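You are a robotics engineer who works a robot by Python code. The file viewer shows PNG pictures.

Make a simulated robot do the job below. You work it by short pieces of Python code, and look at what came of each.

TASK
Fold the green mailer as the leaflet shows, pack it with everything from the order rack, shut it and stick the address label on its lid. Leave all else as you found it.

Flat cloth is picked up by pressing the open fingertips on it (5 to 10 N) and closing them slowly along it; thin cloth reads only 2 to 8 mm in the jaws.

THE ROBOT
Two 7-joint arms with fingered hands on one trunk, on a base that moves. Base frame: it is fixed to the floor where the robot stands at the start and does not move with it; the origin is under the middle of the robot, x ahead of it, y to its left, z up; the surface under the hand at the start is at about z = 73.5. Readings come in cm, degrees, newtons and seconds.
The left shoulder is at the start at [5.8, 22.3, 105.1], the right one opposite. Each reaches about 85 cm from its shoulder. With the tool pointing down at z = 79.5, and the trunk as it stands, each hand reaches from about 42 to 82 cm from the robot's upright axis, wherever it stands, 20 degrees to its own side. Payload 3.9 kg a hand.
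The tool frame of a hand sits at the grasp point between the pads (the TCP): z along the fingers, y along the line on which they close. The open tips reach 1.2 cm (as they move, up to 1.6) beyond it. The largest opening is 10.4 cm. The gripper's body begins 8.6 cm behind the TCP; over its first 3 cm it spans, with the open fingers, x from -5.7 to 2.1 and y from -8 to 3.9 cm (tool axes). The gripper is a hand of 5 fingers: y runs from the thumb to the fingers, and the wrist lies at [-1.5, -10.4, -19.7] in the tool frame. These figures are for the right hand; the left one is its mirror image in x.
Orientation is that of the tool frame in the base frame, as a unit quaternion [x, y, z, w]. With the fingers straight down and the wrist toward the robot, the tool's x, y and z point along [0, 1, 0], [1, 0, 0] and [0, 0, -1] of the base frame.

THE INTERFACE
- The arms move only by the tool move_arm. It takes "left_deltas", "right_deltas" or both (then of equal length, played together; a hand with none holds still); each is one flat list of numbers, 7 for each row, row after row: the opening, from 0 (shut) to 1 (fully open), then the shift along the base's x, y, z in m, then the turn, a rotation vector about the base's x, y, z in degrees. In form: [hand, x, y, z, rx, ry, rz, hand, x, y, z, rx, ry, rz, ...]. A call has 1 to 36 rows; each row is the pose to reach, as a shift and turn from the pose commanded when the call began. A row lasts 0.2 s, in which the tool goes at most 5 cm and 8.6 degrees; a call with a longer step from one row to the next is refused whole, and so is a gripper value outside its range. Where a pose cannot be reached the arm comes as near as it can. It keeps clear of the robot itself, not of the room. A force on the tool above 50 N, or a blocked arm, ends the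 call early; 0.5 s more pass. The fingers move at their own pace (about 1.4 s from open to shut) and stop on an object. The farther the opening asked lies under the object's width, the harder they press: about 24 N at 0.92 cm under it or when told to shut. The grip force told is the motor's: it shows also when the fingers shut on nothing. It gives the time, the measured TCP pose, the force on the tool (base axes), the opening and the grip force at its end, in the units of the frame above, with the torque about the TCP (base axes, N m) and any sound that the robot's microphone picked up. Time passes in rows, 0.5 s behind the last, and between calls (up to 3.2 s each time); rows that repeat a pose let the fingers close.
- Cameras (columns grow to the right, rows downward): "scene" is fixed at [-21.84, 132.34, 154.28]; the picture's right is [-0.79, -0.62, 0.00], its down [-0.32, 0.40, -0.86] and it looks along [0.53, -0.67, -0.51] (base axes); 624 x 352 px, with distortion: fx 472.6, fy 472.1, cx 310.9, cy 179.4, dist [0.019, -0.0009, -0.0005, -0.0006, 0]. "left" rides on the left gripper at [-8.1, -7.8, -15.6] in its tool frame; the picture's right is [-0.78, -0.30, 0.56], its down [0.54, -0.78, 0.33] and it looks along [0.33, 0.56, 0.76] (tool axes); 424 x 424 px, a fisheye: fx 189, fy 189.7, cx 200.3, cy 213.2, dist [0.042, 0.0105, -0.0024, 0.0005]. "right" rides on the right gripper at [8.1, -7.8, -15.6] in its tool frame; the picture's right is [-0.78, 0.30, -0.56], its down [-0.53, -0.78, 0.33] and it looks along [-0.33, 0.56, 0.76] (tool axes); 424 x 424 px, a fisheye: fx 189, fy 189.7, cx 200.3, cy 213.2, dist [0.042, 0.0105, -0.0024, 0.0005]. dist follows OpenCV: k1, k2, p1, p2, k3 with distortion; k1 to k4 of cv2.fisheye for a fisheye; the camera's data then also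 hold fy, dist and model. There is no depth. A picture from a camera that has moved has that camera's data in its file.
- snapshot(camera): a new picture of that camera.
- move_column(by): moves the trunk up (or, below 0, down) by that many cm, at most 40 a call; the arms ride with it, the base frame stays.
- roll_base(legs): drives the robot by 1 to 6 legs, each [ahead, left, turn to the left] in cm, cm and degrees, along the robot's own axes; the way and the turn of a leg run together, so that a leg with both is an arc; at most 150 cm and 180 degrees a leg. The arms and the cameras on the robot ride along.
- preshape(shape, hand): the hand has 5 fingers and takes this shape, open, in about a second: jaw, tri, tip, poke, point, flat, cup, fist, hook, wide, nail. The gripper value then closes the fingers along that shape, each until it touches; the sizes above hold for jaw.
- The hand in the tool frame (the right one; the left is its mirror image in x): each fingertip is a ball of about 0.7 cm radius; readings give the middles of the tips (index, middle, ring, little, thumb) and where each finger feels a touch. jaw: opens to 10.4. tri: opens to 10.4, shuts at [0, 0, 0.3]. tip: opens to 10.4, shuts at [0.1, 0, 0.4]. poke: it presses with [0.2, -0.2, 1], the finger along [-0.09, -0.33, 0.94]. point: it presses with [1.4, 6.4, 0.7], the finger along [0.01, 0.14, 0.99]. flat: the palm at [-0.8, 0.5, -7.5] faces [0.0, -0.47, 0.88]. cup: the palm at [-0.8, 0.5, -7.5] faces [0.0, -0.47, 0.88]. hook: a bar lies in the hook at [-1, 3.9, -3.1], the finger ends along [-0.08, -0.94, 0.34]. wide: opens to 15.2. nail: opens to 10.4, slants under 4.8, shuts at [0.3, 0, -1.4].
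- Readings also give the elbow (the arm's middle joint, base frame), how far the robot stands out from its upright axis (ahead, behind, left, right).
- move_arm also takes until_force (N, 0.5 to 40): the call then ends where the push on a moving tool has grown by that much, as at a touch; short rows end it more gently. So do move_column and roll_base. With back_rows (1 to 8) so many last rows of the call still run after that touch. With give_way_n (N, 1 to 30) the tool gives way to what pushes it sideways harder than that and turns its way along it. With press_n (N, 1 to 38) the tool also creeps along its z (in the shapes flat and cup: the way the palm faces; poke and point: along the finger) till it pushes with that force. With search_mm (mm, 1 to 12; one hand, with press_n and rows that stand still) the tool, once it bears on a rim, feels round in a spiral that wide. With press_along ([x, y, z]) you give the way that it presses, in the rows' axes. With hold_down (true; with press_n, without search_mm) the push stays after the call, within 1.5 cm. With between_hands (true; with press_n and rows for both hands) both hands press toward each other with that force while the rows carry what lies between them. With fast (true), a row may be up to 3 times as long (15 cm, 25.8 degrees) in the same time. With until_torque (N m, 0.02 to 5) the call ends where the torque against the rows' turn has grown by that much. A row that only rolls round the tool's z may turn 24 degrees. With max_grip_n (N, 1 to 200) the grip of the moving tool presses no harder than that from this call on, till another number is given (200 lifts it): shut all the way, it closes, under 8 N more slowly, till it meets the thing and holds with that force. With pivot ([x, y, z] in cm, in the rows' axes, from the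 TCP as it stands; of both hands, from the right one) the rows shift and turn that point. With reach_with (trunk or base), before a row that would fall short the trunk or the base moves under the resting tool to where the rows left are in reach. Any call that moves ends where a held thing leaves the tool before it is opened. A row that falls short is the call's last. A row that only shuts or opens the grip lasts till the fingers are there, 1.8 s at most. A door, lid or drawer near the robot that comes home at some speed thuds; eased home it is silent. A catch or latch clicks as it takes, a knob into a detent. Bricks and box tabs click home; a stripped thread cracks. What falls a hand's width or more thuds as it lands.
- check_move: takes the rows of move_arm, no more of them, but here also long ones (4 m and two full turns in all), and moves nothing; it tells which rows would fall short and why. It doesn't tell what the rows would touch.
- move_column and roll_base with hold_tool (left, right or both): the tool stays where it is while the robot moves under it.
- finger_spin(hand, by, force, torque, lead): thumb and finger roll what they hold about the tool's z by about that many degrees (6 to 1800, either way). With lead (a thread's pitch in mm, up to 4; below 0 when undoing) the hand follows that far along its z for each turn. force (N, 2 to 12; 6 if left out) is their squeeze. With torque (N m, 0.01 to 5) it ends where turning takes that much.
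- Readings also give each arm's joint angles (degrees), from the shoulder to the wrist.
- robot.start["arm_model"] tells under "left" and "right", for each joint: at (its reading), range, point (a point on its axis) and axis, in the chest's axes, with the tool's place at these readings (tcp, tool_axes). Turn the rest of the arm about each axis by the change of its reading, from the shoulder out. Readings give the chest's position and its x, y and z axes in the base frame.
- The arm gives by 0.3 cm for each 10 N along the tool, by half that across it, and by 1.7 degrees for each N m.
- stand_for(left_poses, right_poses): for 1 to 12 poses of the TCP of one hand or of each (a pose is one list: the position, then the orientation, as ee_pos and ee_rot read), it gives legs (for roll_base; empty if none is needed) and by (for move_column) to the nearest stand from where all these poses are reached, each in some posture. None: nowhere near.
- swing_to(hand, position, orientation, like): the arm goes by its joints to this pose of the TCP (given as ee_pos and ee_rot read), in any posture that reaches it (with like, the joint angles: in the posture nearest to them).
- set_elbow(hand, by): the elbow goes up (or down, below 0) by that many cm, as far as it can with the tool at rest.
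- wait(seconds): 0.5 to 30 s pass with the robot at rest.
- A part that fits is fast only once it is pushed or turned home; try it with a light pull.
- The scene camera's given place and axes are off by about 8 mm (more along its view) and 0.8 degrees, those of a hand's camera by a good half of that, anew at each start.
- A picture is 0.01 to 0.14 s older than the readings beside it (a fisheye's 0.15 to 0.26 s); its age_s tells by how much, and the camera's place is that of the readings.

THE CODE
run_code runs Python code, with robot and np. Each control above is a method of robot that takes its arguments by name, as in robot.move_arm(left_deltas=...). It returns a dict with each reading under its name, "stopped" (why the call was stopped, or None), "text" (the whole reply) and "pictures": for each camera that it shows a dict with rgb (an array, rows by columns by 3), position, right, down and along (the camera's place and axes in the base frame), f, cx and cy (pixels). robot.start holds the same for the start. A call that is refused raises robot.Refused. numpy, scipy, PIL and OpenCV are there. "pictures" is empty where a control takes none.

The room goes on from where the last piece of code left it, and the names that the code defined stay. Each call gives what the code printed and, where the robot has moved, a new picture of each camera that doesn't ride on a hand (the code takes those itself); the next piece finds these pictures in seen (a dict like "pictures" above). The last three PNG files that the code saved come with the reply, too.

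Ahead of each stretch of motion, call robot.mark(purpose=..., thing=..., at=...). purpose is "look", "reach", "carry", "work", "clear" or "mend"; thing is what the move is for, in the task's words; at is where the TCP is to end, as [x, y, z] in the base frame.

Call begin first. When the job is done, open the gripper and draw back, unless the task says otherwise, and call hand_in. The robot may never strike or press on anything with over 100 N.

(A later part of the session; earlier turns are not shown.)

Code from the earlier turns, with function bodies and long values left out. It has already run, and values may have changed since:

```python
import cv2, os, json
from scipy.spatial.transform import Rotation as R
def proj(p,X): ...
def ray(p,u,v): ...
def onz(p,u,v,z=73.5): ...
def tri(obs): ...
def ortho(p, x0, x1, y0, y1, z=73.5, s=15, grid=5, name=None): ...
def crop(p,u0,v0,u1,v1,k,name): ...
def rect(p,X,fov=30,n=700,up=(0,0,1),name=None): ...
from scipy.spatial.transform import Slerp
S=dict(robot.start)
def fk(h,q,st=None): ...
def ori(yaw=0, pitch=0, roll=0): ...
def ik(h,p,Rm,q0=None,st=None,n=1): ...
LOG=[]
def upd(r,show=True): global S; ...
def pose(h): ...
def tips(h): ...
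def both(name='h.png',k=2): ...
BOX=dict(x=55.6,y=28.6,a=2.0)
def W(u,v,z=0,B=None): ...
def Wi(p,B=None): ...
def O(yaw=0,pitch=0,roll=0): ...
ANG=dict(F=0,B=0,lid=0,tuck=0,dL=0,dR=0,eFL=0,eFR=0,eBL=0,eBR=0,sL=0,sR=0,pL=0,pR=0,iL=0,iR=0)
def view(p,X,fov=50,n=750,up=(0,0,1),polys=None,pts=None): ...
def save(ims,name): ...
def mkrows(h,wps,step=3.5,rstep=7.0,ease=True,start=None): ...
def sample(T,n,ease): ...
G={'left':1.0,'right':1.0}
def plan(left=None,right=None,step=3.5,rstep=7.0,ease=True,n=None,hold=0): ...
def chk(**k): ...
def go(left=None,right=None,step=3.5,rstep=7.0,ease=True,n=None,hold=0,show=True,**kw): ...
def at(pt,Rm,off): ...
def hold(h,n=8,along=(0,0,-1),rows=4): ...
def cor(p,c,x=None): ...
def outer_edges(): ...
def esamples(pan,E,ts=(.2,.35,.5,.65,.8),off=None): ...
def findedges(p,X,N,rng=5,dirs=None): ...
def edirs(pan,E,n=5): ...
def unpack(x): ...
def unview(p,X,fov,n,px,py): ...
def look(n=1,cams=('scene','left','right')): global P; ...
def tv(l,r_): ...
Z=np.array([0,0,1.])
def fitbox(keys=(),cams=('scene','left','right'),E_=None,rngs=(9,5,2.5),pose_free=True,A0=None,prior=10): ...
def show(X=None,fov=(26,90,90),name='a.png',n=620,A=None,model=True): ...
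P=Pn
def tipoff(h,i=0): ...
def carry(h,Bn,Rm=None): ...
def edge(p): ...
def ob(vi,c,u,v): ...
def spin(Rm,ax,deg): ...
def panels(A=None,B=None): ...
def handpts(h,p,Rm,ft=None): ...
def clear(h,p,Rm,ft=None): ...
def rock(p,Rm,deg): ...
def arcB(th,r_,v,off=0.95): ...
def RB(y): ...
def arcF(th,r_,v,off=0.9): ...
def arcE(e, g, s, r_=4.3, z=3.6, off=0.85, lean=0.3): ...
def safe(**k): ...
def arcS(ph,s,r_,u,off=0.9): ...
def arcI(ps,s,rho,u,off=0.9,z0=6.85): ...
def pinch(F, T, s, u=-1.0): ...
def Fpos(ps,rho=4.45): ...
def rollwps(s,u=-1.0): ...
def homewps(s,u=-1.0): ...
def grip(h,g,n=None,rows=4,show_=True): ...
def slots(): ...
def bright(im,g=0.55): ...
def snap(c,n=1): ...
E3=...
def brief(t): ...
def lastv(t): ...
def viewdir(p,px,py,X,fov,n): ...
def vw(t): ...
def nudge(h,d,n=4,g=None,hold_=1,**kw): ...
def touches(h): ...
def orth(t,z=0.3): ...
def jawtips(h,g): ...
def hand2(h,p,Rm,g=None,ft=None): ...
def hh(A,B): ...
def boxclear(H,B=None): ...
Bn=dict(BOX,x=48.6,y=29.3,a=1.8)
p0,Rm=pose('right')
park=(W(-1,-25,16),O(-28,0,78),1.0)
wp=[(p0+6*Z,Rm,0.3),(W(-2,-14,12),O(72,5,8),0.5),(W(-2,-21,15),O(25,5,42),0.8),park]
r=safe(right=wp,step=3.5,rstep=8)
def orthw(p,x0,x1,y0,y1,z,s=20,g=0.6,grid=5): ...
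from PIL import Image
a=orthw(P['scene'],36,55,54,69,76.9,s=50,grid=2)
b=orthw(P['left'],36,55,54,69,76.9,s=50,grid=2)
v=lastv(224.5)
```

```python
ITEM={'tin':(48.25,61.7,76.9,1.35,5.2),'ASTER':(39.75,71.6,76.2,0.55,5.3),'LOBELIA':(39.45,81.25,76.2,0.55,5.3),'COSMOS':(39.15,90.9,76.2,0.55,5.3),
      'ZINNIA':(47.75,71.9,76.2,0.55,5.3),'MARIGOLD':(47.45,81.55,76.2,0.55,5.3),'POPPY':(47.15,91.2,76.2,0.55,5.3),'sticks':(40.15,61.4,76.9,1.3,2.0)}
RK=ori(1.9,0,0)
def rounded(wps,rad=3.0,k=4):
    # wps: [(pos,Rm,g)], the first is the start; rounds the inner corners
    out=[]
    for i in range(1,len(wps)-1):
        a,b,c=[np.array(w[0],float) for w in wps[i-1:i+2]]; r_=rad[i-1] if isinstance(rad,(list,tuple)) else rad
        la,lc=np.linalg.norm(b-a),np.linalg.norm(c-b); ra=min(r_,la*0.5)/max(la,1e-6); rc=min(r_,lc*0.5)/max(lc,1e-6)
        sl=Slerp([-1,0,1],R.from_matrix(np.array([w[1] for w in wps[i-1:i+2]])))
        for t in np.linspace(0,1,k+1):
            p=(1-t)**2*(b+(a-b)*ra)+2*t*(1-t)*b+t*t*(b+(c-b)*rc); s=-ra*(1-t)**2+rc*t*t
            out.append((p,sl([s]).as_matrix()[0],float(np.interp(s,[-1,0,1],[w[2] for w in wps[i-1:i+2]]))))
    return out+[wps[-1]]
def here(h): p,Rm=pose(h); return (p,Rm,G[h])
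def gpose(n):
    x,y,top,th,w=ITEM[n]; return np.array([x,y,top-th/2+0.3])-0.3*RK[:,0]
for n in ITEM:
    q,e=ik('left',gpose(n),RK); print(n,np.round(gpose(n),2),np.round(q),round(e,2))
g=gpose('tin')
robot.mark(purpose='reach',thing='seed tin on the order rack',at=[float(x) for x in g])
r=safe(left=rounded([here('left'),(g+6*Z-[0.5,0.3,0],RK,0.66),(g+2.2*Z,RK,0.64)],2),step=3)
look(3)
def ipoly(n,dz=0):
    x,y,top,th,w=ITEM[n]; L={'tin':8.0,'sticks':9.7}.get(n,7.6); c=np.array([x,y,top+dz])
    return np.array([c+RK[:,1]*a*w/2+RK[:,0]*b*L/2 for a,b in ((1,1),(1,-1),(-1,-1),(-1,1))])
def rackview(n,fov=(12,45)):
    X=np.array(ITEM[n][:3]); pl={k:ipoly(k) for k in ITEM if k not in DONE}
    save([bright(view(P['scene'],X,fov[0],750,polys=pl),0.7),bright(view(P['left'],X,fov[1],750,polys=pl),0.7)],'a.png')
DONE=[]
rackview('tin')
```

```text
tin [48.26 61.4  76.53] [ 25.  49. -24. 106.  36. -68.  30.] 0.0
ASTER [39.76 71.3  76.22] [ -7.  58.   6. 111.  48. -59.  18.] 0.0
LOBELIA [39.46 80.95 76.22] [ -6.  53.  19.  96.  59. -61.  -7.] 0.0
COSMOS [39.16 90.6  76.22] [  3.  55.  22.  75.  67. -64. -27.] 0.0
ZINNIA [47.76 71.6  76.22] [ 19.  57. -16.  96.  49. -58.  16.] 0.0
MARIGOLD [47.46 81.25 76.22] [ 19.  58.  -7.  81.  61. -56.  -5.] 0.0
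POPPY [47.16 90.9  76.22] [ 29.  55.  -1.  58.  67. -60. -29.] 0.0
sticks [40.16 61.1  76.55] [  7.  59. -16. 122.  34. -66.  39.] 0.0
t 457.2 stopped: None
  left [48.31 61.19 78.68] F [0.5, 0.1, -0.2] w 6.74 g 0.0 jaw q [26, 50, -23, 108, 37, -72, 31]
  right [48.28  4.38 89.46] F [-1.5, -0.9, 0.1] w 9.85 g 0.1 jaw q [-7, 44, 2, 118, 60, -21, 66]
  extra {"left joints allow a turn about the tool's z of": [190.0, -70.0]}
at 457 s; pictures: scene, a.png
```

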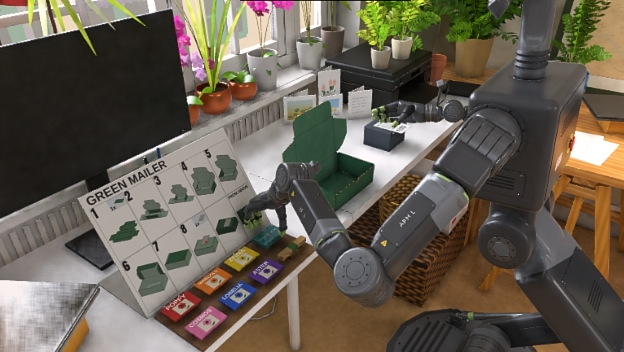

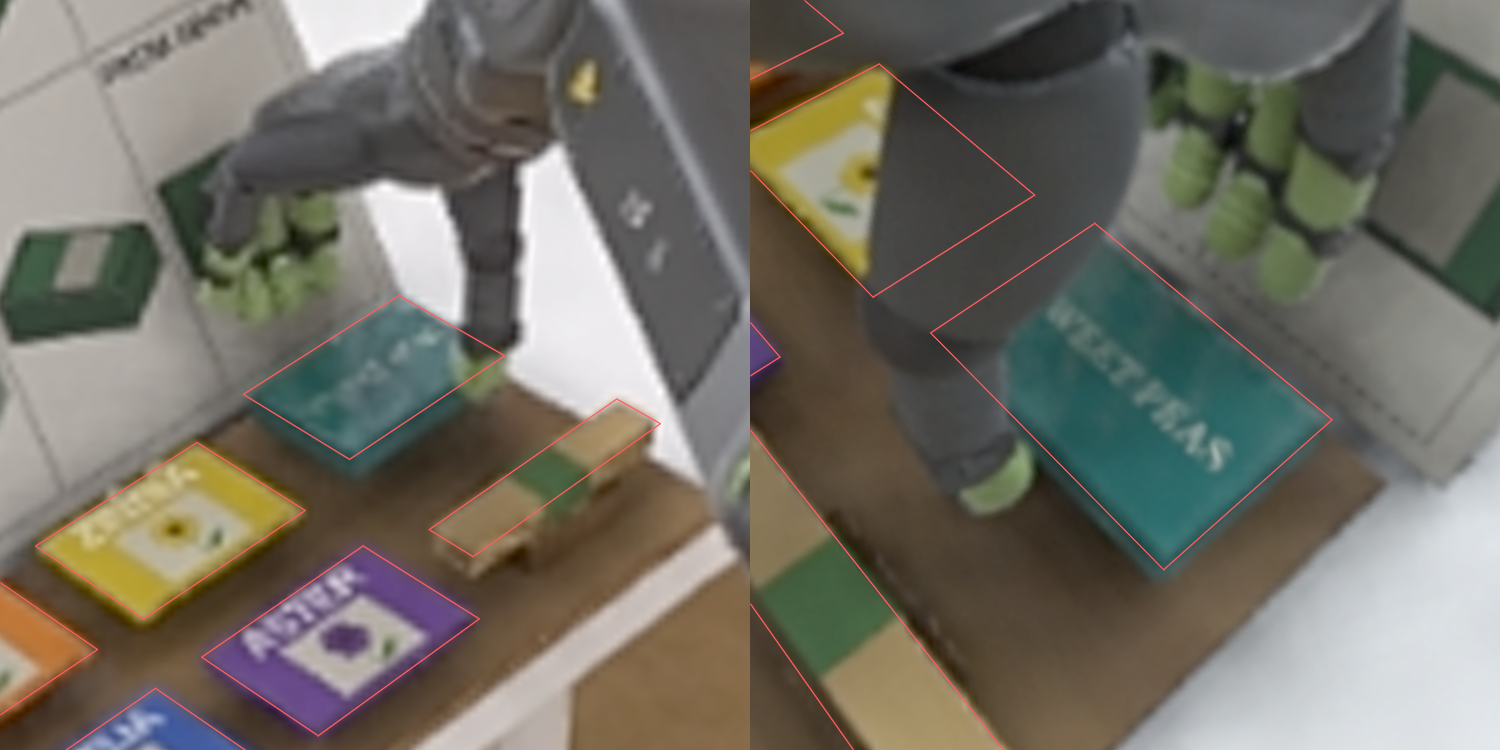

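```python
def dwell(w,g): return (w[0],w[1],g)
def grasp(n,force=9):
    r=robot.move_arm(left_deltas=[max(0,(ITEM[n][4]-1.6)/10.4),0,0,0,0,0,0],max_grip_n=force); G['left']=max(0,(ITEM[n][4]-1.6)/10.4); upd(r,False); LOG.append(r['text'])
    print('grasp',n,'w',r['left_width'],'g',r['left_grasp_force'],'F',r['left_wrist_force'],r.get('left_touch'),r.get('heard'),r['stopped']); return r
def carry_in(n,u,v,zt,step=4.2):
    p,Rm,g=here('left'); RB=O(0,0); tgt=W(u,v,zt)-0.3*RB[:,0]
    robot.mark(purpose='carry',thing=n+' into the green mailer',at=[float(x) for x in tgt])
    top=np.array([tgt[0],tgt[1],84.2]); mid=np.array([min(p[0],48.5)*0.3+tgt[0]*0.7-0.5,46,84.6])
    wp=rounded([(p,Rm,g),(np.array([p[0]-0.3,p[1],82.5]),Rm,g),(mid,RB,g),(top,RB,g),(tgt+2*Z,RB,g)],[4,4,3])+[(tgt,RB,g)]
    return safe(left=wp,step=step,hold=1)
r=safe(left=[(g,RK,0.63)],n=3,until_force=5)
if not r['stopped']:
    r=grasp('tin')
    if 4.7<r['left_width']<5.6:
        r=carry_in('seed tin',0.2,-4.2,1.9)
        look(3); save([bright(view(P['left'],W(0,-2,2),70,750),0.55),bright(view(P['right'],W(0,-2,4),40,750),0.55)],'a.png'); print(boxclear(hand2('left',*pose('left'),ft=S['left_fingertips'])))
```

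```text
t 458.5 stopped: None
  left [48.03 61.51 76.76] F [-0.4, -0.7, -0.4] w 6.78 g 0.0 jaw q [24, 50, -23, 107, 36, -69, 30]
  right [48.28  4.38 89.46] F [-0.2, 0.0, 0.4] w 9.85 g 0.1 jaw q [-7, 44, 2, 118, 60, -21, 66]
  extra {"left joints allow a turn about the tool's z of": [190.0, -70.0]}
grasp tin w 4.71 g 8.9 F [-0.9, 0.5, 0.3] [[-0.54, 2.43, 0.36], [1.02, 2.47, 0.44], [2.7, 2.37, 0.02], None, [-0.02, -2.78, 0.31]] None None
t 463.5 stopped: None
  left [49.66 24.53 75.33] F [-0.2, -0.1, -0.5] w 4.61 g 8.7 jaw q [49, 6, -63, 91, 9, -88, 62]
  right [48.33  4.35 89.38] F [-0.1, 0.4, 0.3] w 9.85 g 0.0 jaw q [-7, 43, 2, 118, 60, -21, 66]
  extra {'left_touch': [[-0.56, 2.55, 0.43], [1.05, 2.37, 0.46], [2.8, 2.36, -0.01], None, [0.08, -2.75, 0.25]], "left joints allow a turn about the tool's z of": [140.0, -60.0]}
{'R': (3.2, 'ip0.66'), 'L': (9.0, 'lp0.66'), 'F': (1.0, 'tp1'), 'Bk': (0.7, 'mp1'), 'lid': (1.7, 'rp1'), 'floor': (0.4, 'md1')}
at 464 s; pictures: scene, a.png
```

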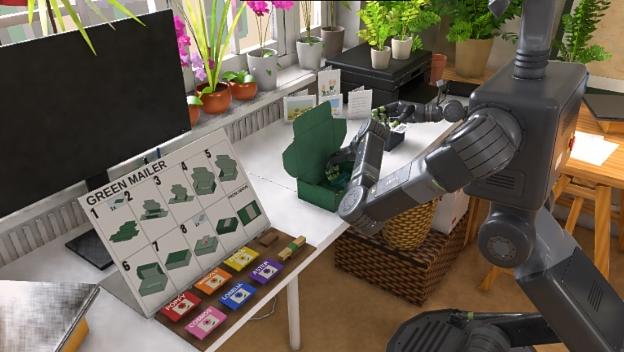

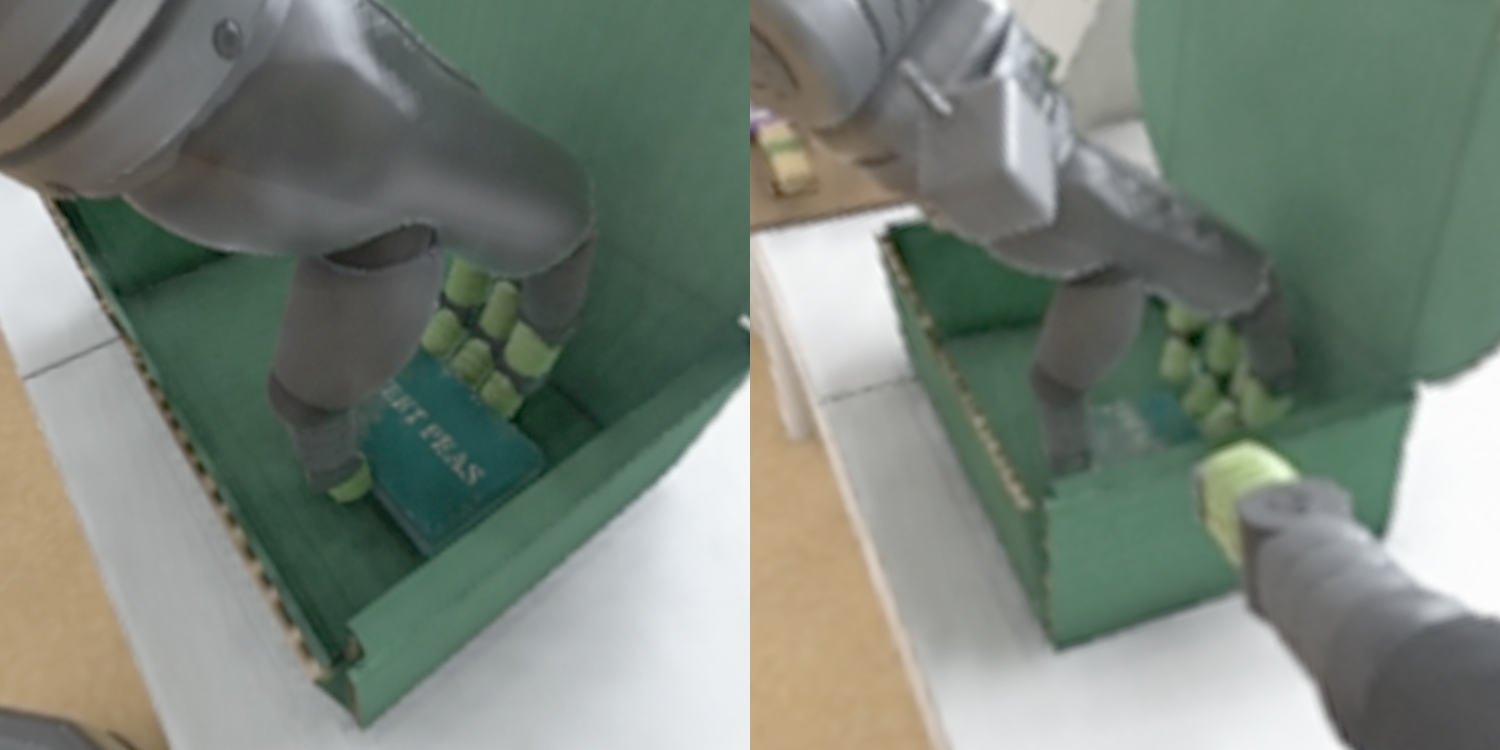

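```python
def to_item(n,g_open=0.61,drop=0.0,step=4.2,rel=0.58):
    # let go in the box, then travel to the next item
    p,Rm,g0=here('left')
    robot.mark(purpose='clear',thing='item set in the green mailer',at=[float(x) for x in p+7*Z])
    rows=[g0,0,0,-drop/100,0,0,0]*(2 if drop else 0)+[rel,0,0,-drop/100,0,0,0]
    r=robot.move_arm(left_deltas=[float(x) for x in rows]); G['left']=rel; upd(r,False); LOG.append(r['text']); print('release',r['left_width'],r['left_wrist_force'],r.get('heard'),r['stopped'])
    p,Rm,g0=here('left'); g=gpose(n)
    robot.mark(purpose='reach',thing=n+' on the order rack',at=[float(x) for x in g])
    wp=rounded([(p,Rm,g0),(np.array([p[0],p[1],84.0]),Rm,g0),(np.array([min(g[0],p[0])*0.5+p[0]*0.5-0.5,47,84.2]),RK,g_open),(np.array([g[0],g[1],82.5]),RK,g_open),(g+1.8*Z,RK,g_open)],[2.5,4,4])+[(g,RK,g_open)]
    r=safe(left=wp,step=step,hold=1)
    if r: print('err',np.round(pose('left')[0]-g,2))
    return r
def grasp(n,force=9):
    e=gpose(n)-pose('left')[0]; e=np.clip(e,-0.4,0.4)/100; gg=max(0,(ITEM[n][4]-1.6)/10.4)
    r=robot.move_arm(left_deltas=[float(x) for x in [G['left'],*e,0,0,0,gg,*e,0,0,0]],max_grip_n=force); G['left']=gg; upd(r,False); LOG.append(r['text'])
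    print('grasp',n,np.round(pose('left')[0]-gpose(n),2),'w',r['left_width'],'g',r['left_grasp_force'],'F',r['left_wrist_force'],r.get('left_touch'),r.get('heard'),r['stopped']); return r
DONE.append('tin')
r=to_item('ASTER',drop=0.22)
look(3); rackview('ASTER')
save([bright(view(P['right'],W(0,-2,3),30,700),0.55),bright(view(P['scene'],W(0,-2,3),10,700),0.55)],'b.png')
```

```text
release 5.9 [0.5, 0.3, -0.2] None None
t 469.4 stopped: None
  left [39.63 71.29 76.45] F [-1.0, 0.5, -0.4] w 6.36 g 0.2 jaw q [16, 86, -39, 112, 47, -36, 46]
  right [48.31  4.4  89.44] F [-0.3, 1.1, -0.9] w 9.85 g 0.2 jaw q [-7, 44, 2, 118, 60, -20, 66]
  extra {"left joints allow a turn about the tool's z of": [10.0, -140.0]}
err [-0.13 -0.01  0.23]
at 469 s; pictures: scene, a.png, b.png
```

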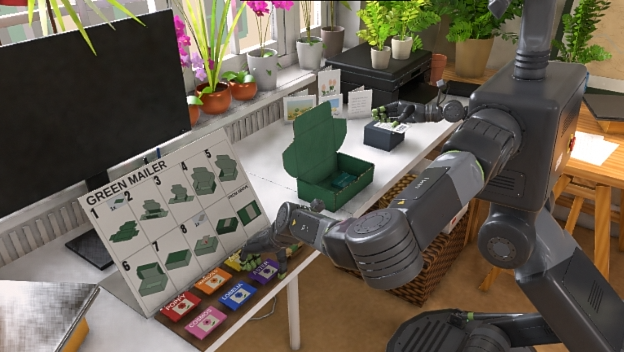

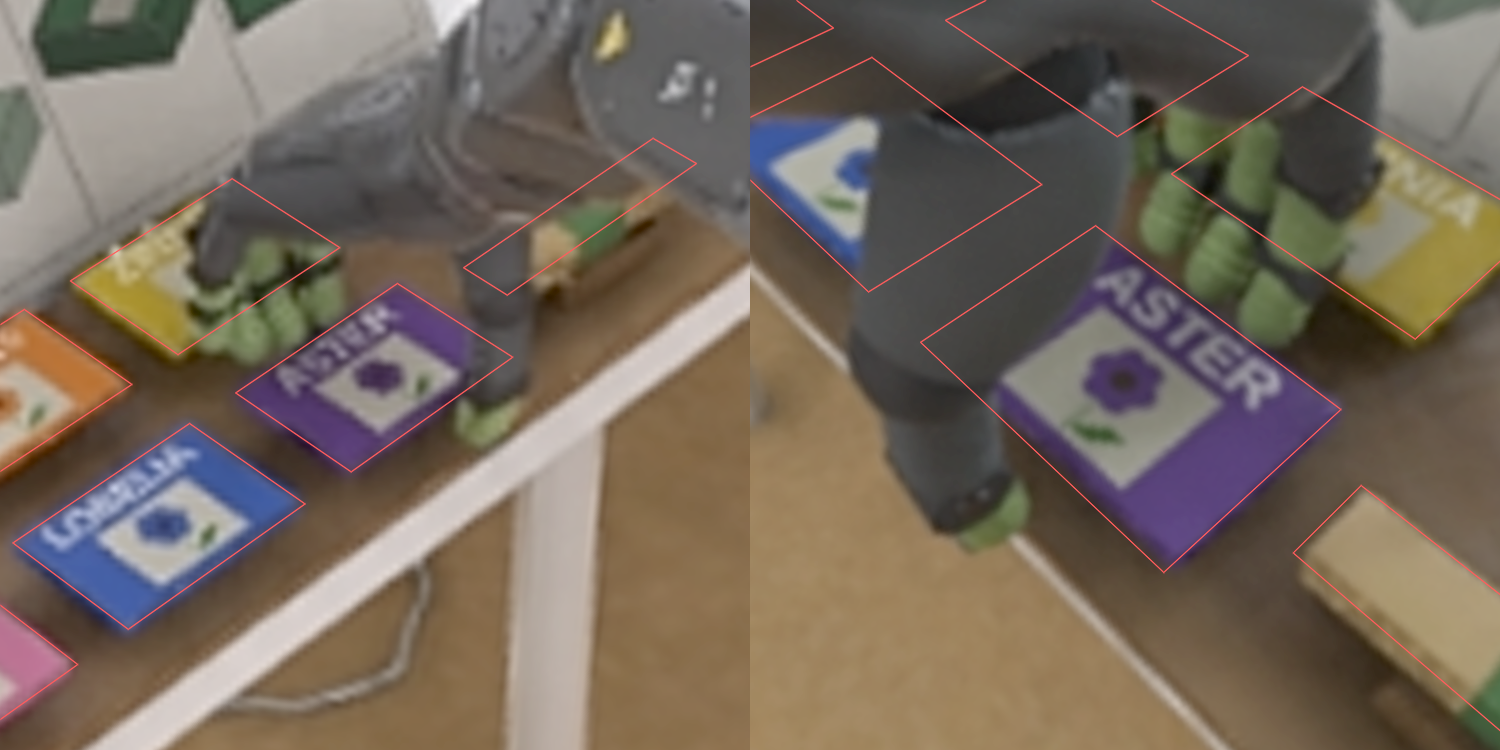

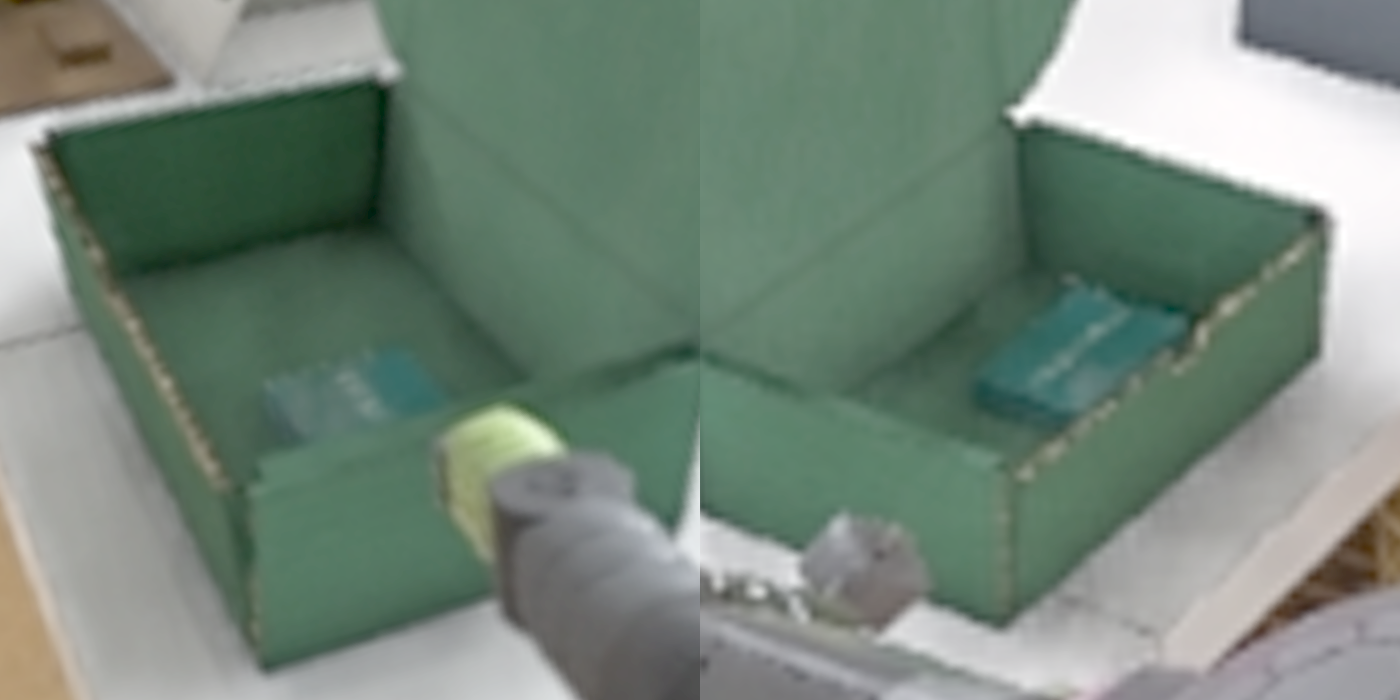

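```python
r=grasp('ASTER',8)
if 4.5<r['left_width']<5.6:
    r=carry_in('ASTER packet',0.15,-4.2,1.65+0.95)
    print(np.round(Wi(pose('left')[0]),2))
    look(3); save([bright(view(P['left'],W(0,-2,2),70,750),0.55),bright(view(P['right'],W(0,-2,4),40,750),0.55)],'a.png')
```

```text
grasp ASTER [ 0.19  0.02 -0.13] w 4.56 g 8.4 F [0.8, -0.1, -0.6] [[-0.63, 2.46, 0.38], [1.03, 2.39, 0.42], [2.81, 2.41, 0.24], None, [0.06, -2.71, 0.29]] None None
t 474.6 stopped: None
  left [49.51 24.49 76.08] F [-0.4, 0.9, 2.6] w 4.47 g 7.6 jaw q [51, 7, -66, 92, 12, -88, 64]
  right [48.26  4.33 89.45] F [-0.3, -0.1, 0.5] w 9.85 g 0.1 jaw q [-7, 44, 1, 118, 60, -20, 66]
  extra {'left_touch': [[-0.6, 2.43, 0.49], [1.12, 2.52, 0.68], [2.79, 2.28, 0.16], None, [-0.01, -2.81, 0.33]], "left joints allow a turn about the tool's z of": [150.0, -50.0]}
[ 0.11 -4.62  2.58]
at 475 s; pictures: scene, a.png
```

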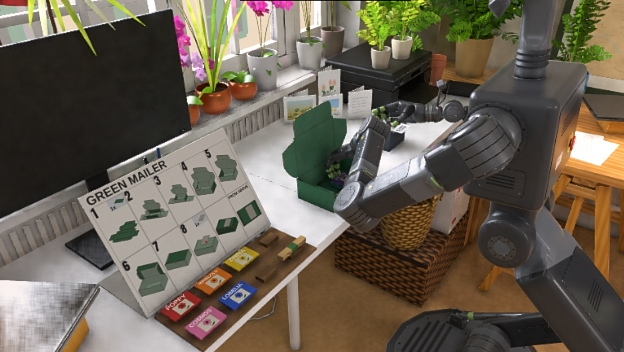

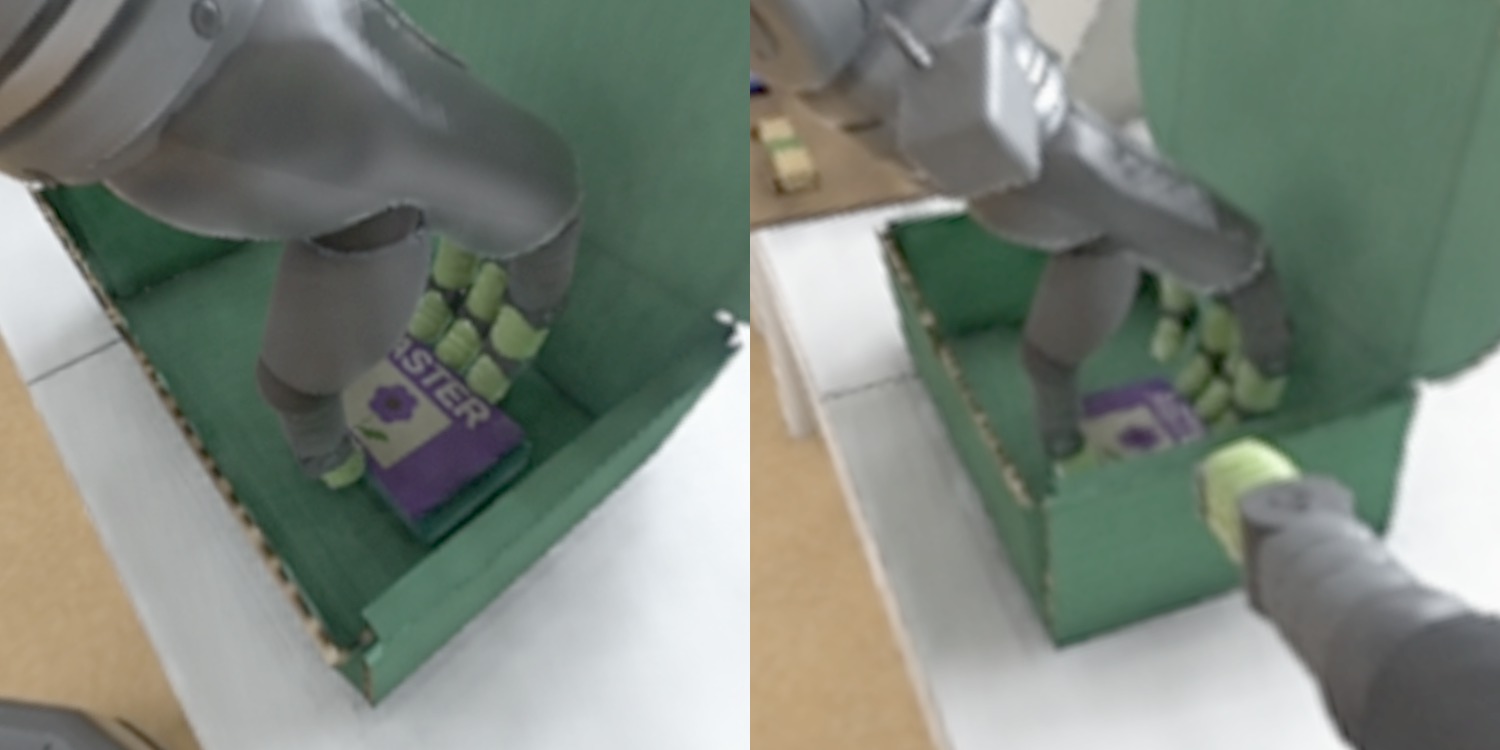

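```python
DONE.append('ASTER')
r=to_item('LOBELIA',rel=0.57)
look(3); rackview('LOBELIA')
def spoly(u,v,z,L=7.6,w=5.2): return np.array([W(u+a*w/2,v+b*L/2,z) for a,b in ((1,1),(1,-1),(-1,-1),(-1,1))])
def boxview(pl,name='b.png'): save([bright(view(P['right'],W(0,-1,3),26,700,polys=pl),0.55),bright(view(P['scene'],W(0,-1,3),9,700,polys=pl),0.55)],name)
boxview({'a':spoly(0.05,-4.3,2.6)})
```

```text
release 5.98 [-0.3, -0.8, -0.4] None None
t 481.4 stopped: None
  left [39.54 80.56 76.22] F [-0.2, -0.3, -0.4] w 6.3 g 0.1 jaw q [14, 90, -39, 97, 74, -24, 17]
  right [48.34  4.53 89.37] F [0.4, 0.5, 0.3] w 9.85 g 0.1 jaw q [-7, 44, 1, 118, 60, -20, 66]
  extra {"left joints allow a turn about the tool's z of": [0.0, 0.0]}
err [ 0.08 -0.39 -0.  ]
at 481 s; pictures: scene, a.png, b.png
```

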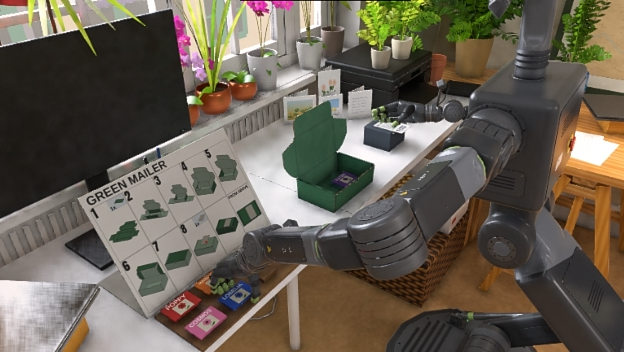

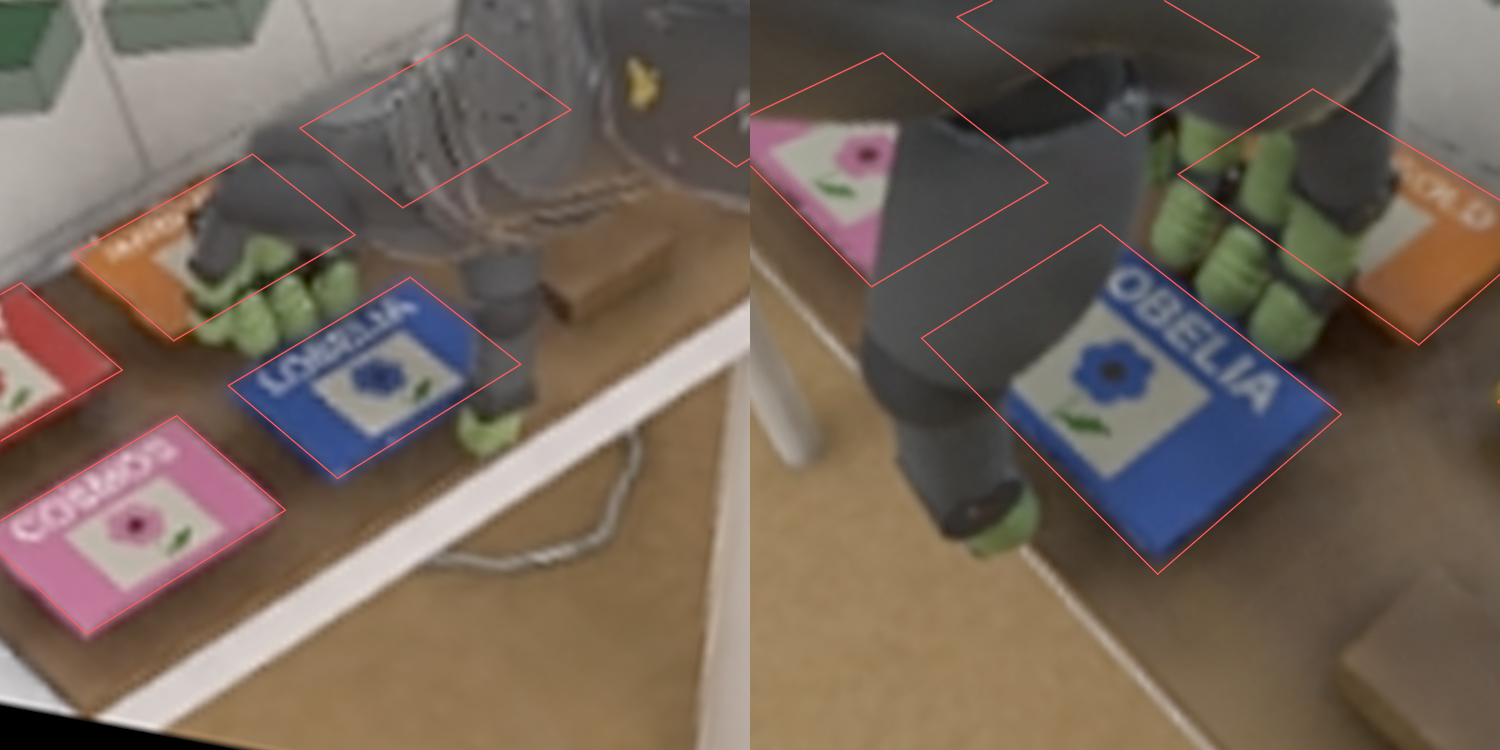

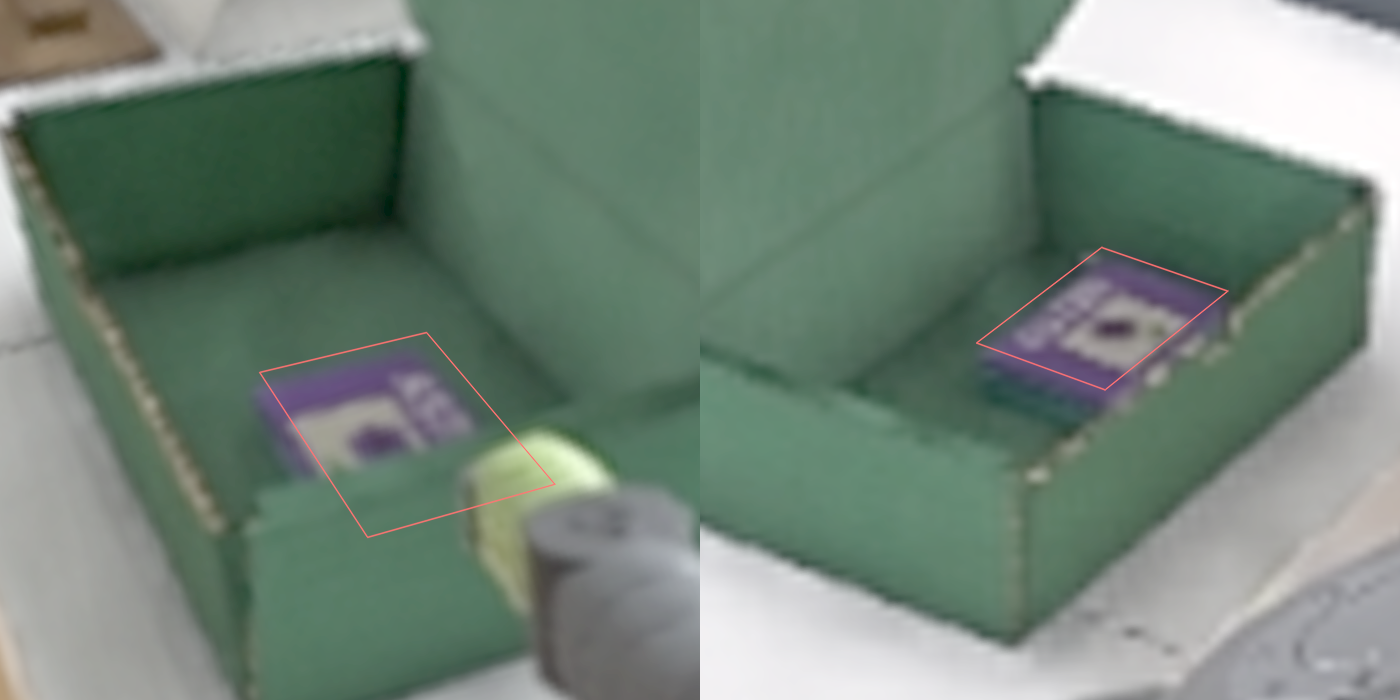

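```python
def cycle(n,nxt,u,v,zt,rel=0.57,g_open=0.61):
    r=grasp(n,8)
    t=r.get('left_touch') or [None]*5
    if not(4.3<r['left_width']<5.6 and t[4] and (t[0] or t[1])): print('BAD GRASP'); return None
    r=carry_in(n+' packet',u,v,zt)
    if r is None or r['stopped']: return None
    print('at',np.round(Wi(pose('left')[0]),2)); DONE.append(n)
    if nxt is None: return r
    r=to_item(nxt,rel=rel,g_open=g_open)
    look(3); rackview(nxt); return r
r=cycle('LOBELIA','COSMOS',0.05,-4.2,2.2+1.05)
boxview({'a':spoly(0.0,-4.3,2.75)})
```

```text
grasp LOBELIA [ 0.01  0.01 -0.02] w 4.6 g 7.9 F [-0.2, 0.4, -0.1] [[-0.68, 2.57, 0.4], [1.15, 2.61, 0.34], [2.69, 2.5, 0.21], None, [-0.09, -2.53, 0.29]] None None
t 487.5 stopped: None
  left [49.31 24.9  76.85] F [0.6, 0.0, -0.5] w 4.59 g 7.8 jaw q [51, 8, -65, 94, 12, -90, 64]
  right [48.32  4.3  89.29] F [-0.3, 0.1, -0.4] w 9.85 g 0.0 jaw q [-7, 44, 1, 118, 60, -20, 67]
  extra {'left_touch': [[-0.69, 2.57, 0.37], [1.12, 2.56, 0.34], [2.8, 2.56, 0.38], None, [0.02, -2.48, 0.23]], "left joints allow a turn about the tool's z of": [150.0, -50.0]}
at [-0.09 -4.21  3.35]
release 5.88 [-0.1, -0.1, -0.4] None None
t 493.9 stopped: None
  left [39.23 90.58 76.06] F [0.5, -0.7, 0.3] w 6.28 g 0.0 jaw q [19, 87, -40, 76, 111, -29, -26]
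  right [48.16  4.48 89.32] F [-0.3, -0.2, 0.6] w 9.85 g 0.1 jaw q [-7, 44, 1, 118, 60, -20, 67]
  extra {"left joints allow a turn about the tool's z of": [60.0, 0.0]}
err [ 0.07 -0.02 -0.16]
at 494 s; pictures: scene, a.png, b.png
```

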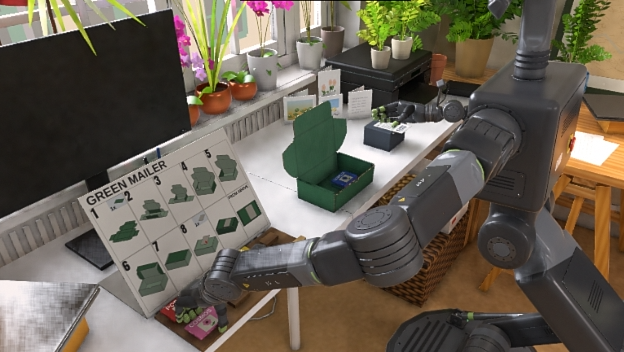

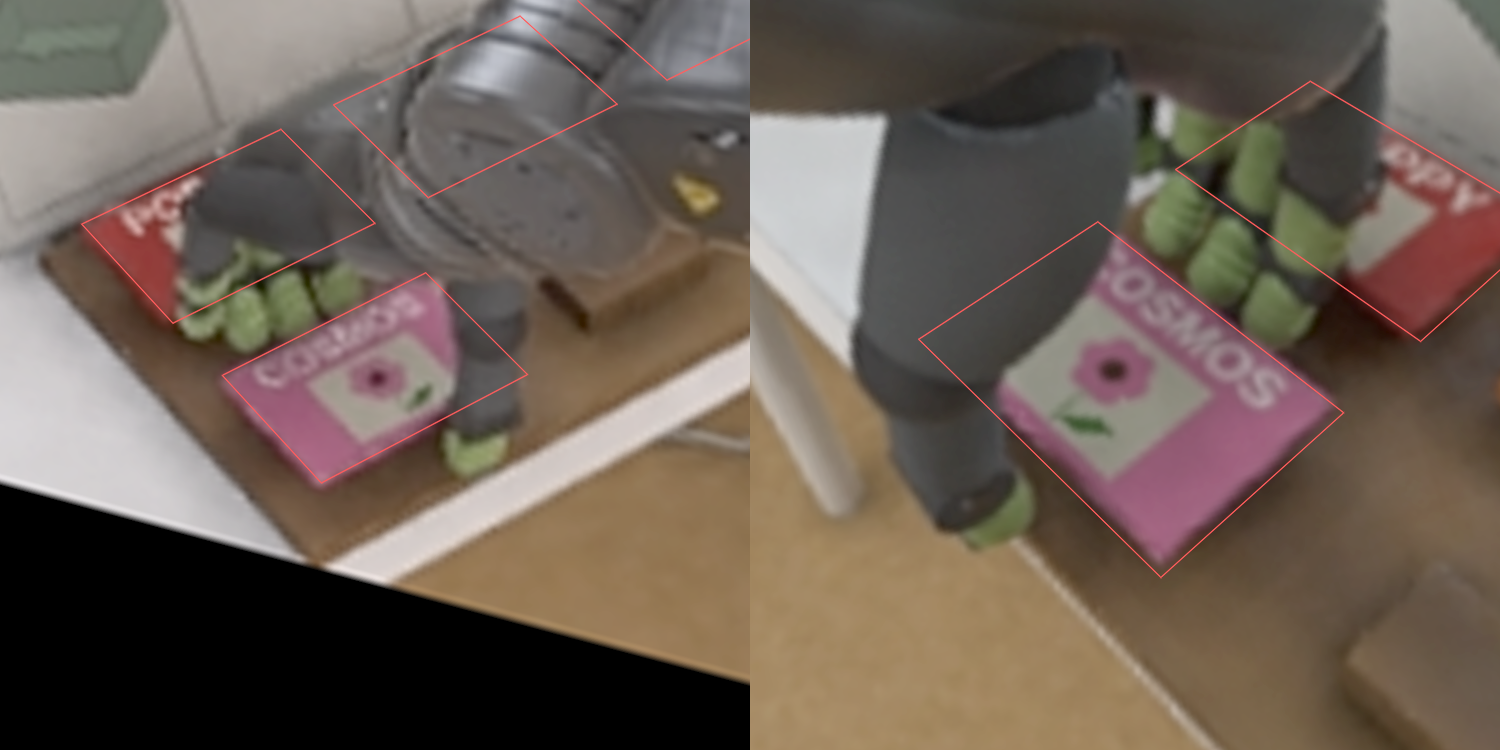

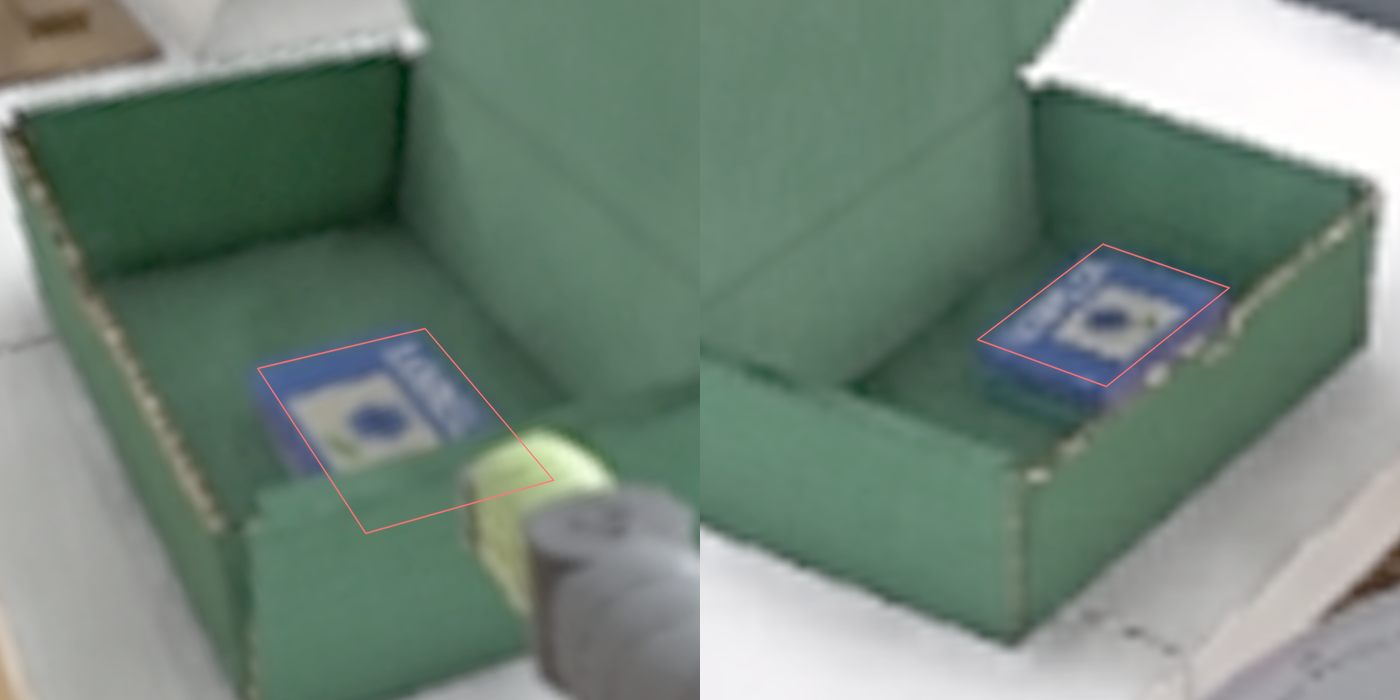

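```python
print(boxclear(hand2('left',W(0.1,3.75,1.65),O(0,0),0.57)))
r=cycle('COSMOS','POPPY',0.1,4.05,1.65,g_open=0.62)
boxview({'a':spoly(0.0,-4.1,2.75),'b':spoly(0.1,4.05,0.85)})
```

```text
{'R': (10.3, 'cam'), 'L': (0.7, 'lp1'), 'F': (0.7, 'tp1'), 'Bk': (0.4, 'rp1'), 'lid': (1.4, 'lp1'), 'floor': (0.2, 'md1')}
grasp COSMOS [ 0.08 -0.04 -0.02] w 4.64 g 7.9 F [0.1, -0.4, -0.4] [[-0.57, 2.53, 0.4], [1.09, 2.39, 0.43], [2.66, 2.38, 0.29], None, [-0.05, -2.6, 0.29]] None None
t 500.2 stopped: None
  left [49.42 32.92 75.18] F [0.3, 0.2, -0.4] w 4.46 g 8.0 jaw q [46, 19, -60, 101, 14, -86, 59]
  right [48.32  4.27 89.26] F [0.2, -0.1, 0.0] w 9.85 g 0.0 jaw q [-7, 44, 1, 118, 60, -20, 67]
  extra {'left_touch': [[-0.67, 2.49, 0.42], [1.05, 2.39, 0.35], [2.74, 2.4, 0.48], None, [0.08, -2.62, 0.29]], "left joints allow a turn about the tool's z of": [200.0, -50.0]}
at [0.11 3.81 1.68]
release 5.94 [0.0, 0.6, -0.2] None None
t 505.6 stopped: None
  left [46.93 91.03 76.2 ] F [-0.7, -0.2, 0.2] w 6.47 g 0.0 jaw q [32, 67, -25, 60, 85, -48, -25]
  right [48.23  4.51 89.39] F [-0.7, -0.3, -0.2] w 9.85 g 0.0 jaw q [-7, 44, 1, 118, 60, -20, 67]
  extra {"left joints allow a turn about the tool's z of": [30.0, -130.0]}
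err [-0.23  0.13 -0.02]
at 506 s; pictures: scene, a.png, b.png
```

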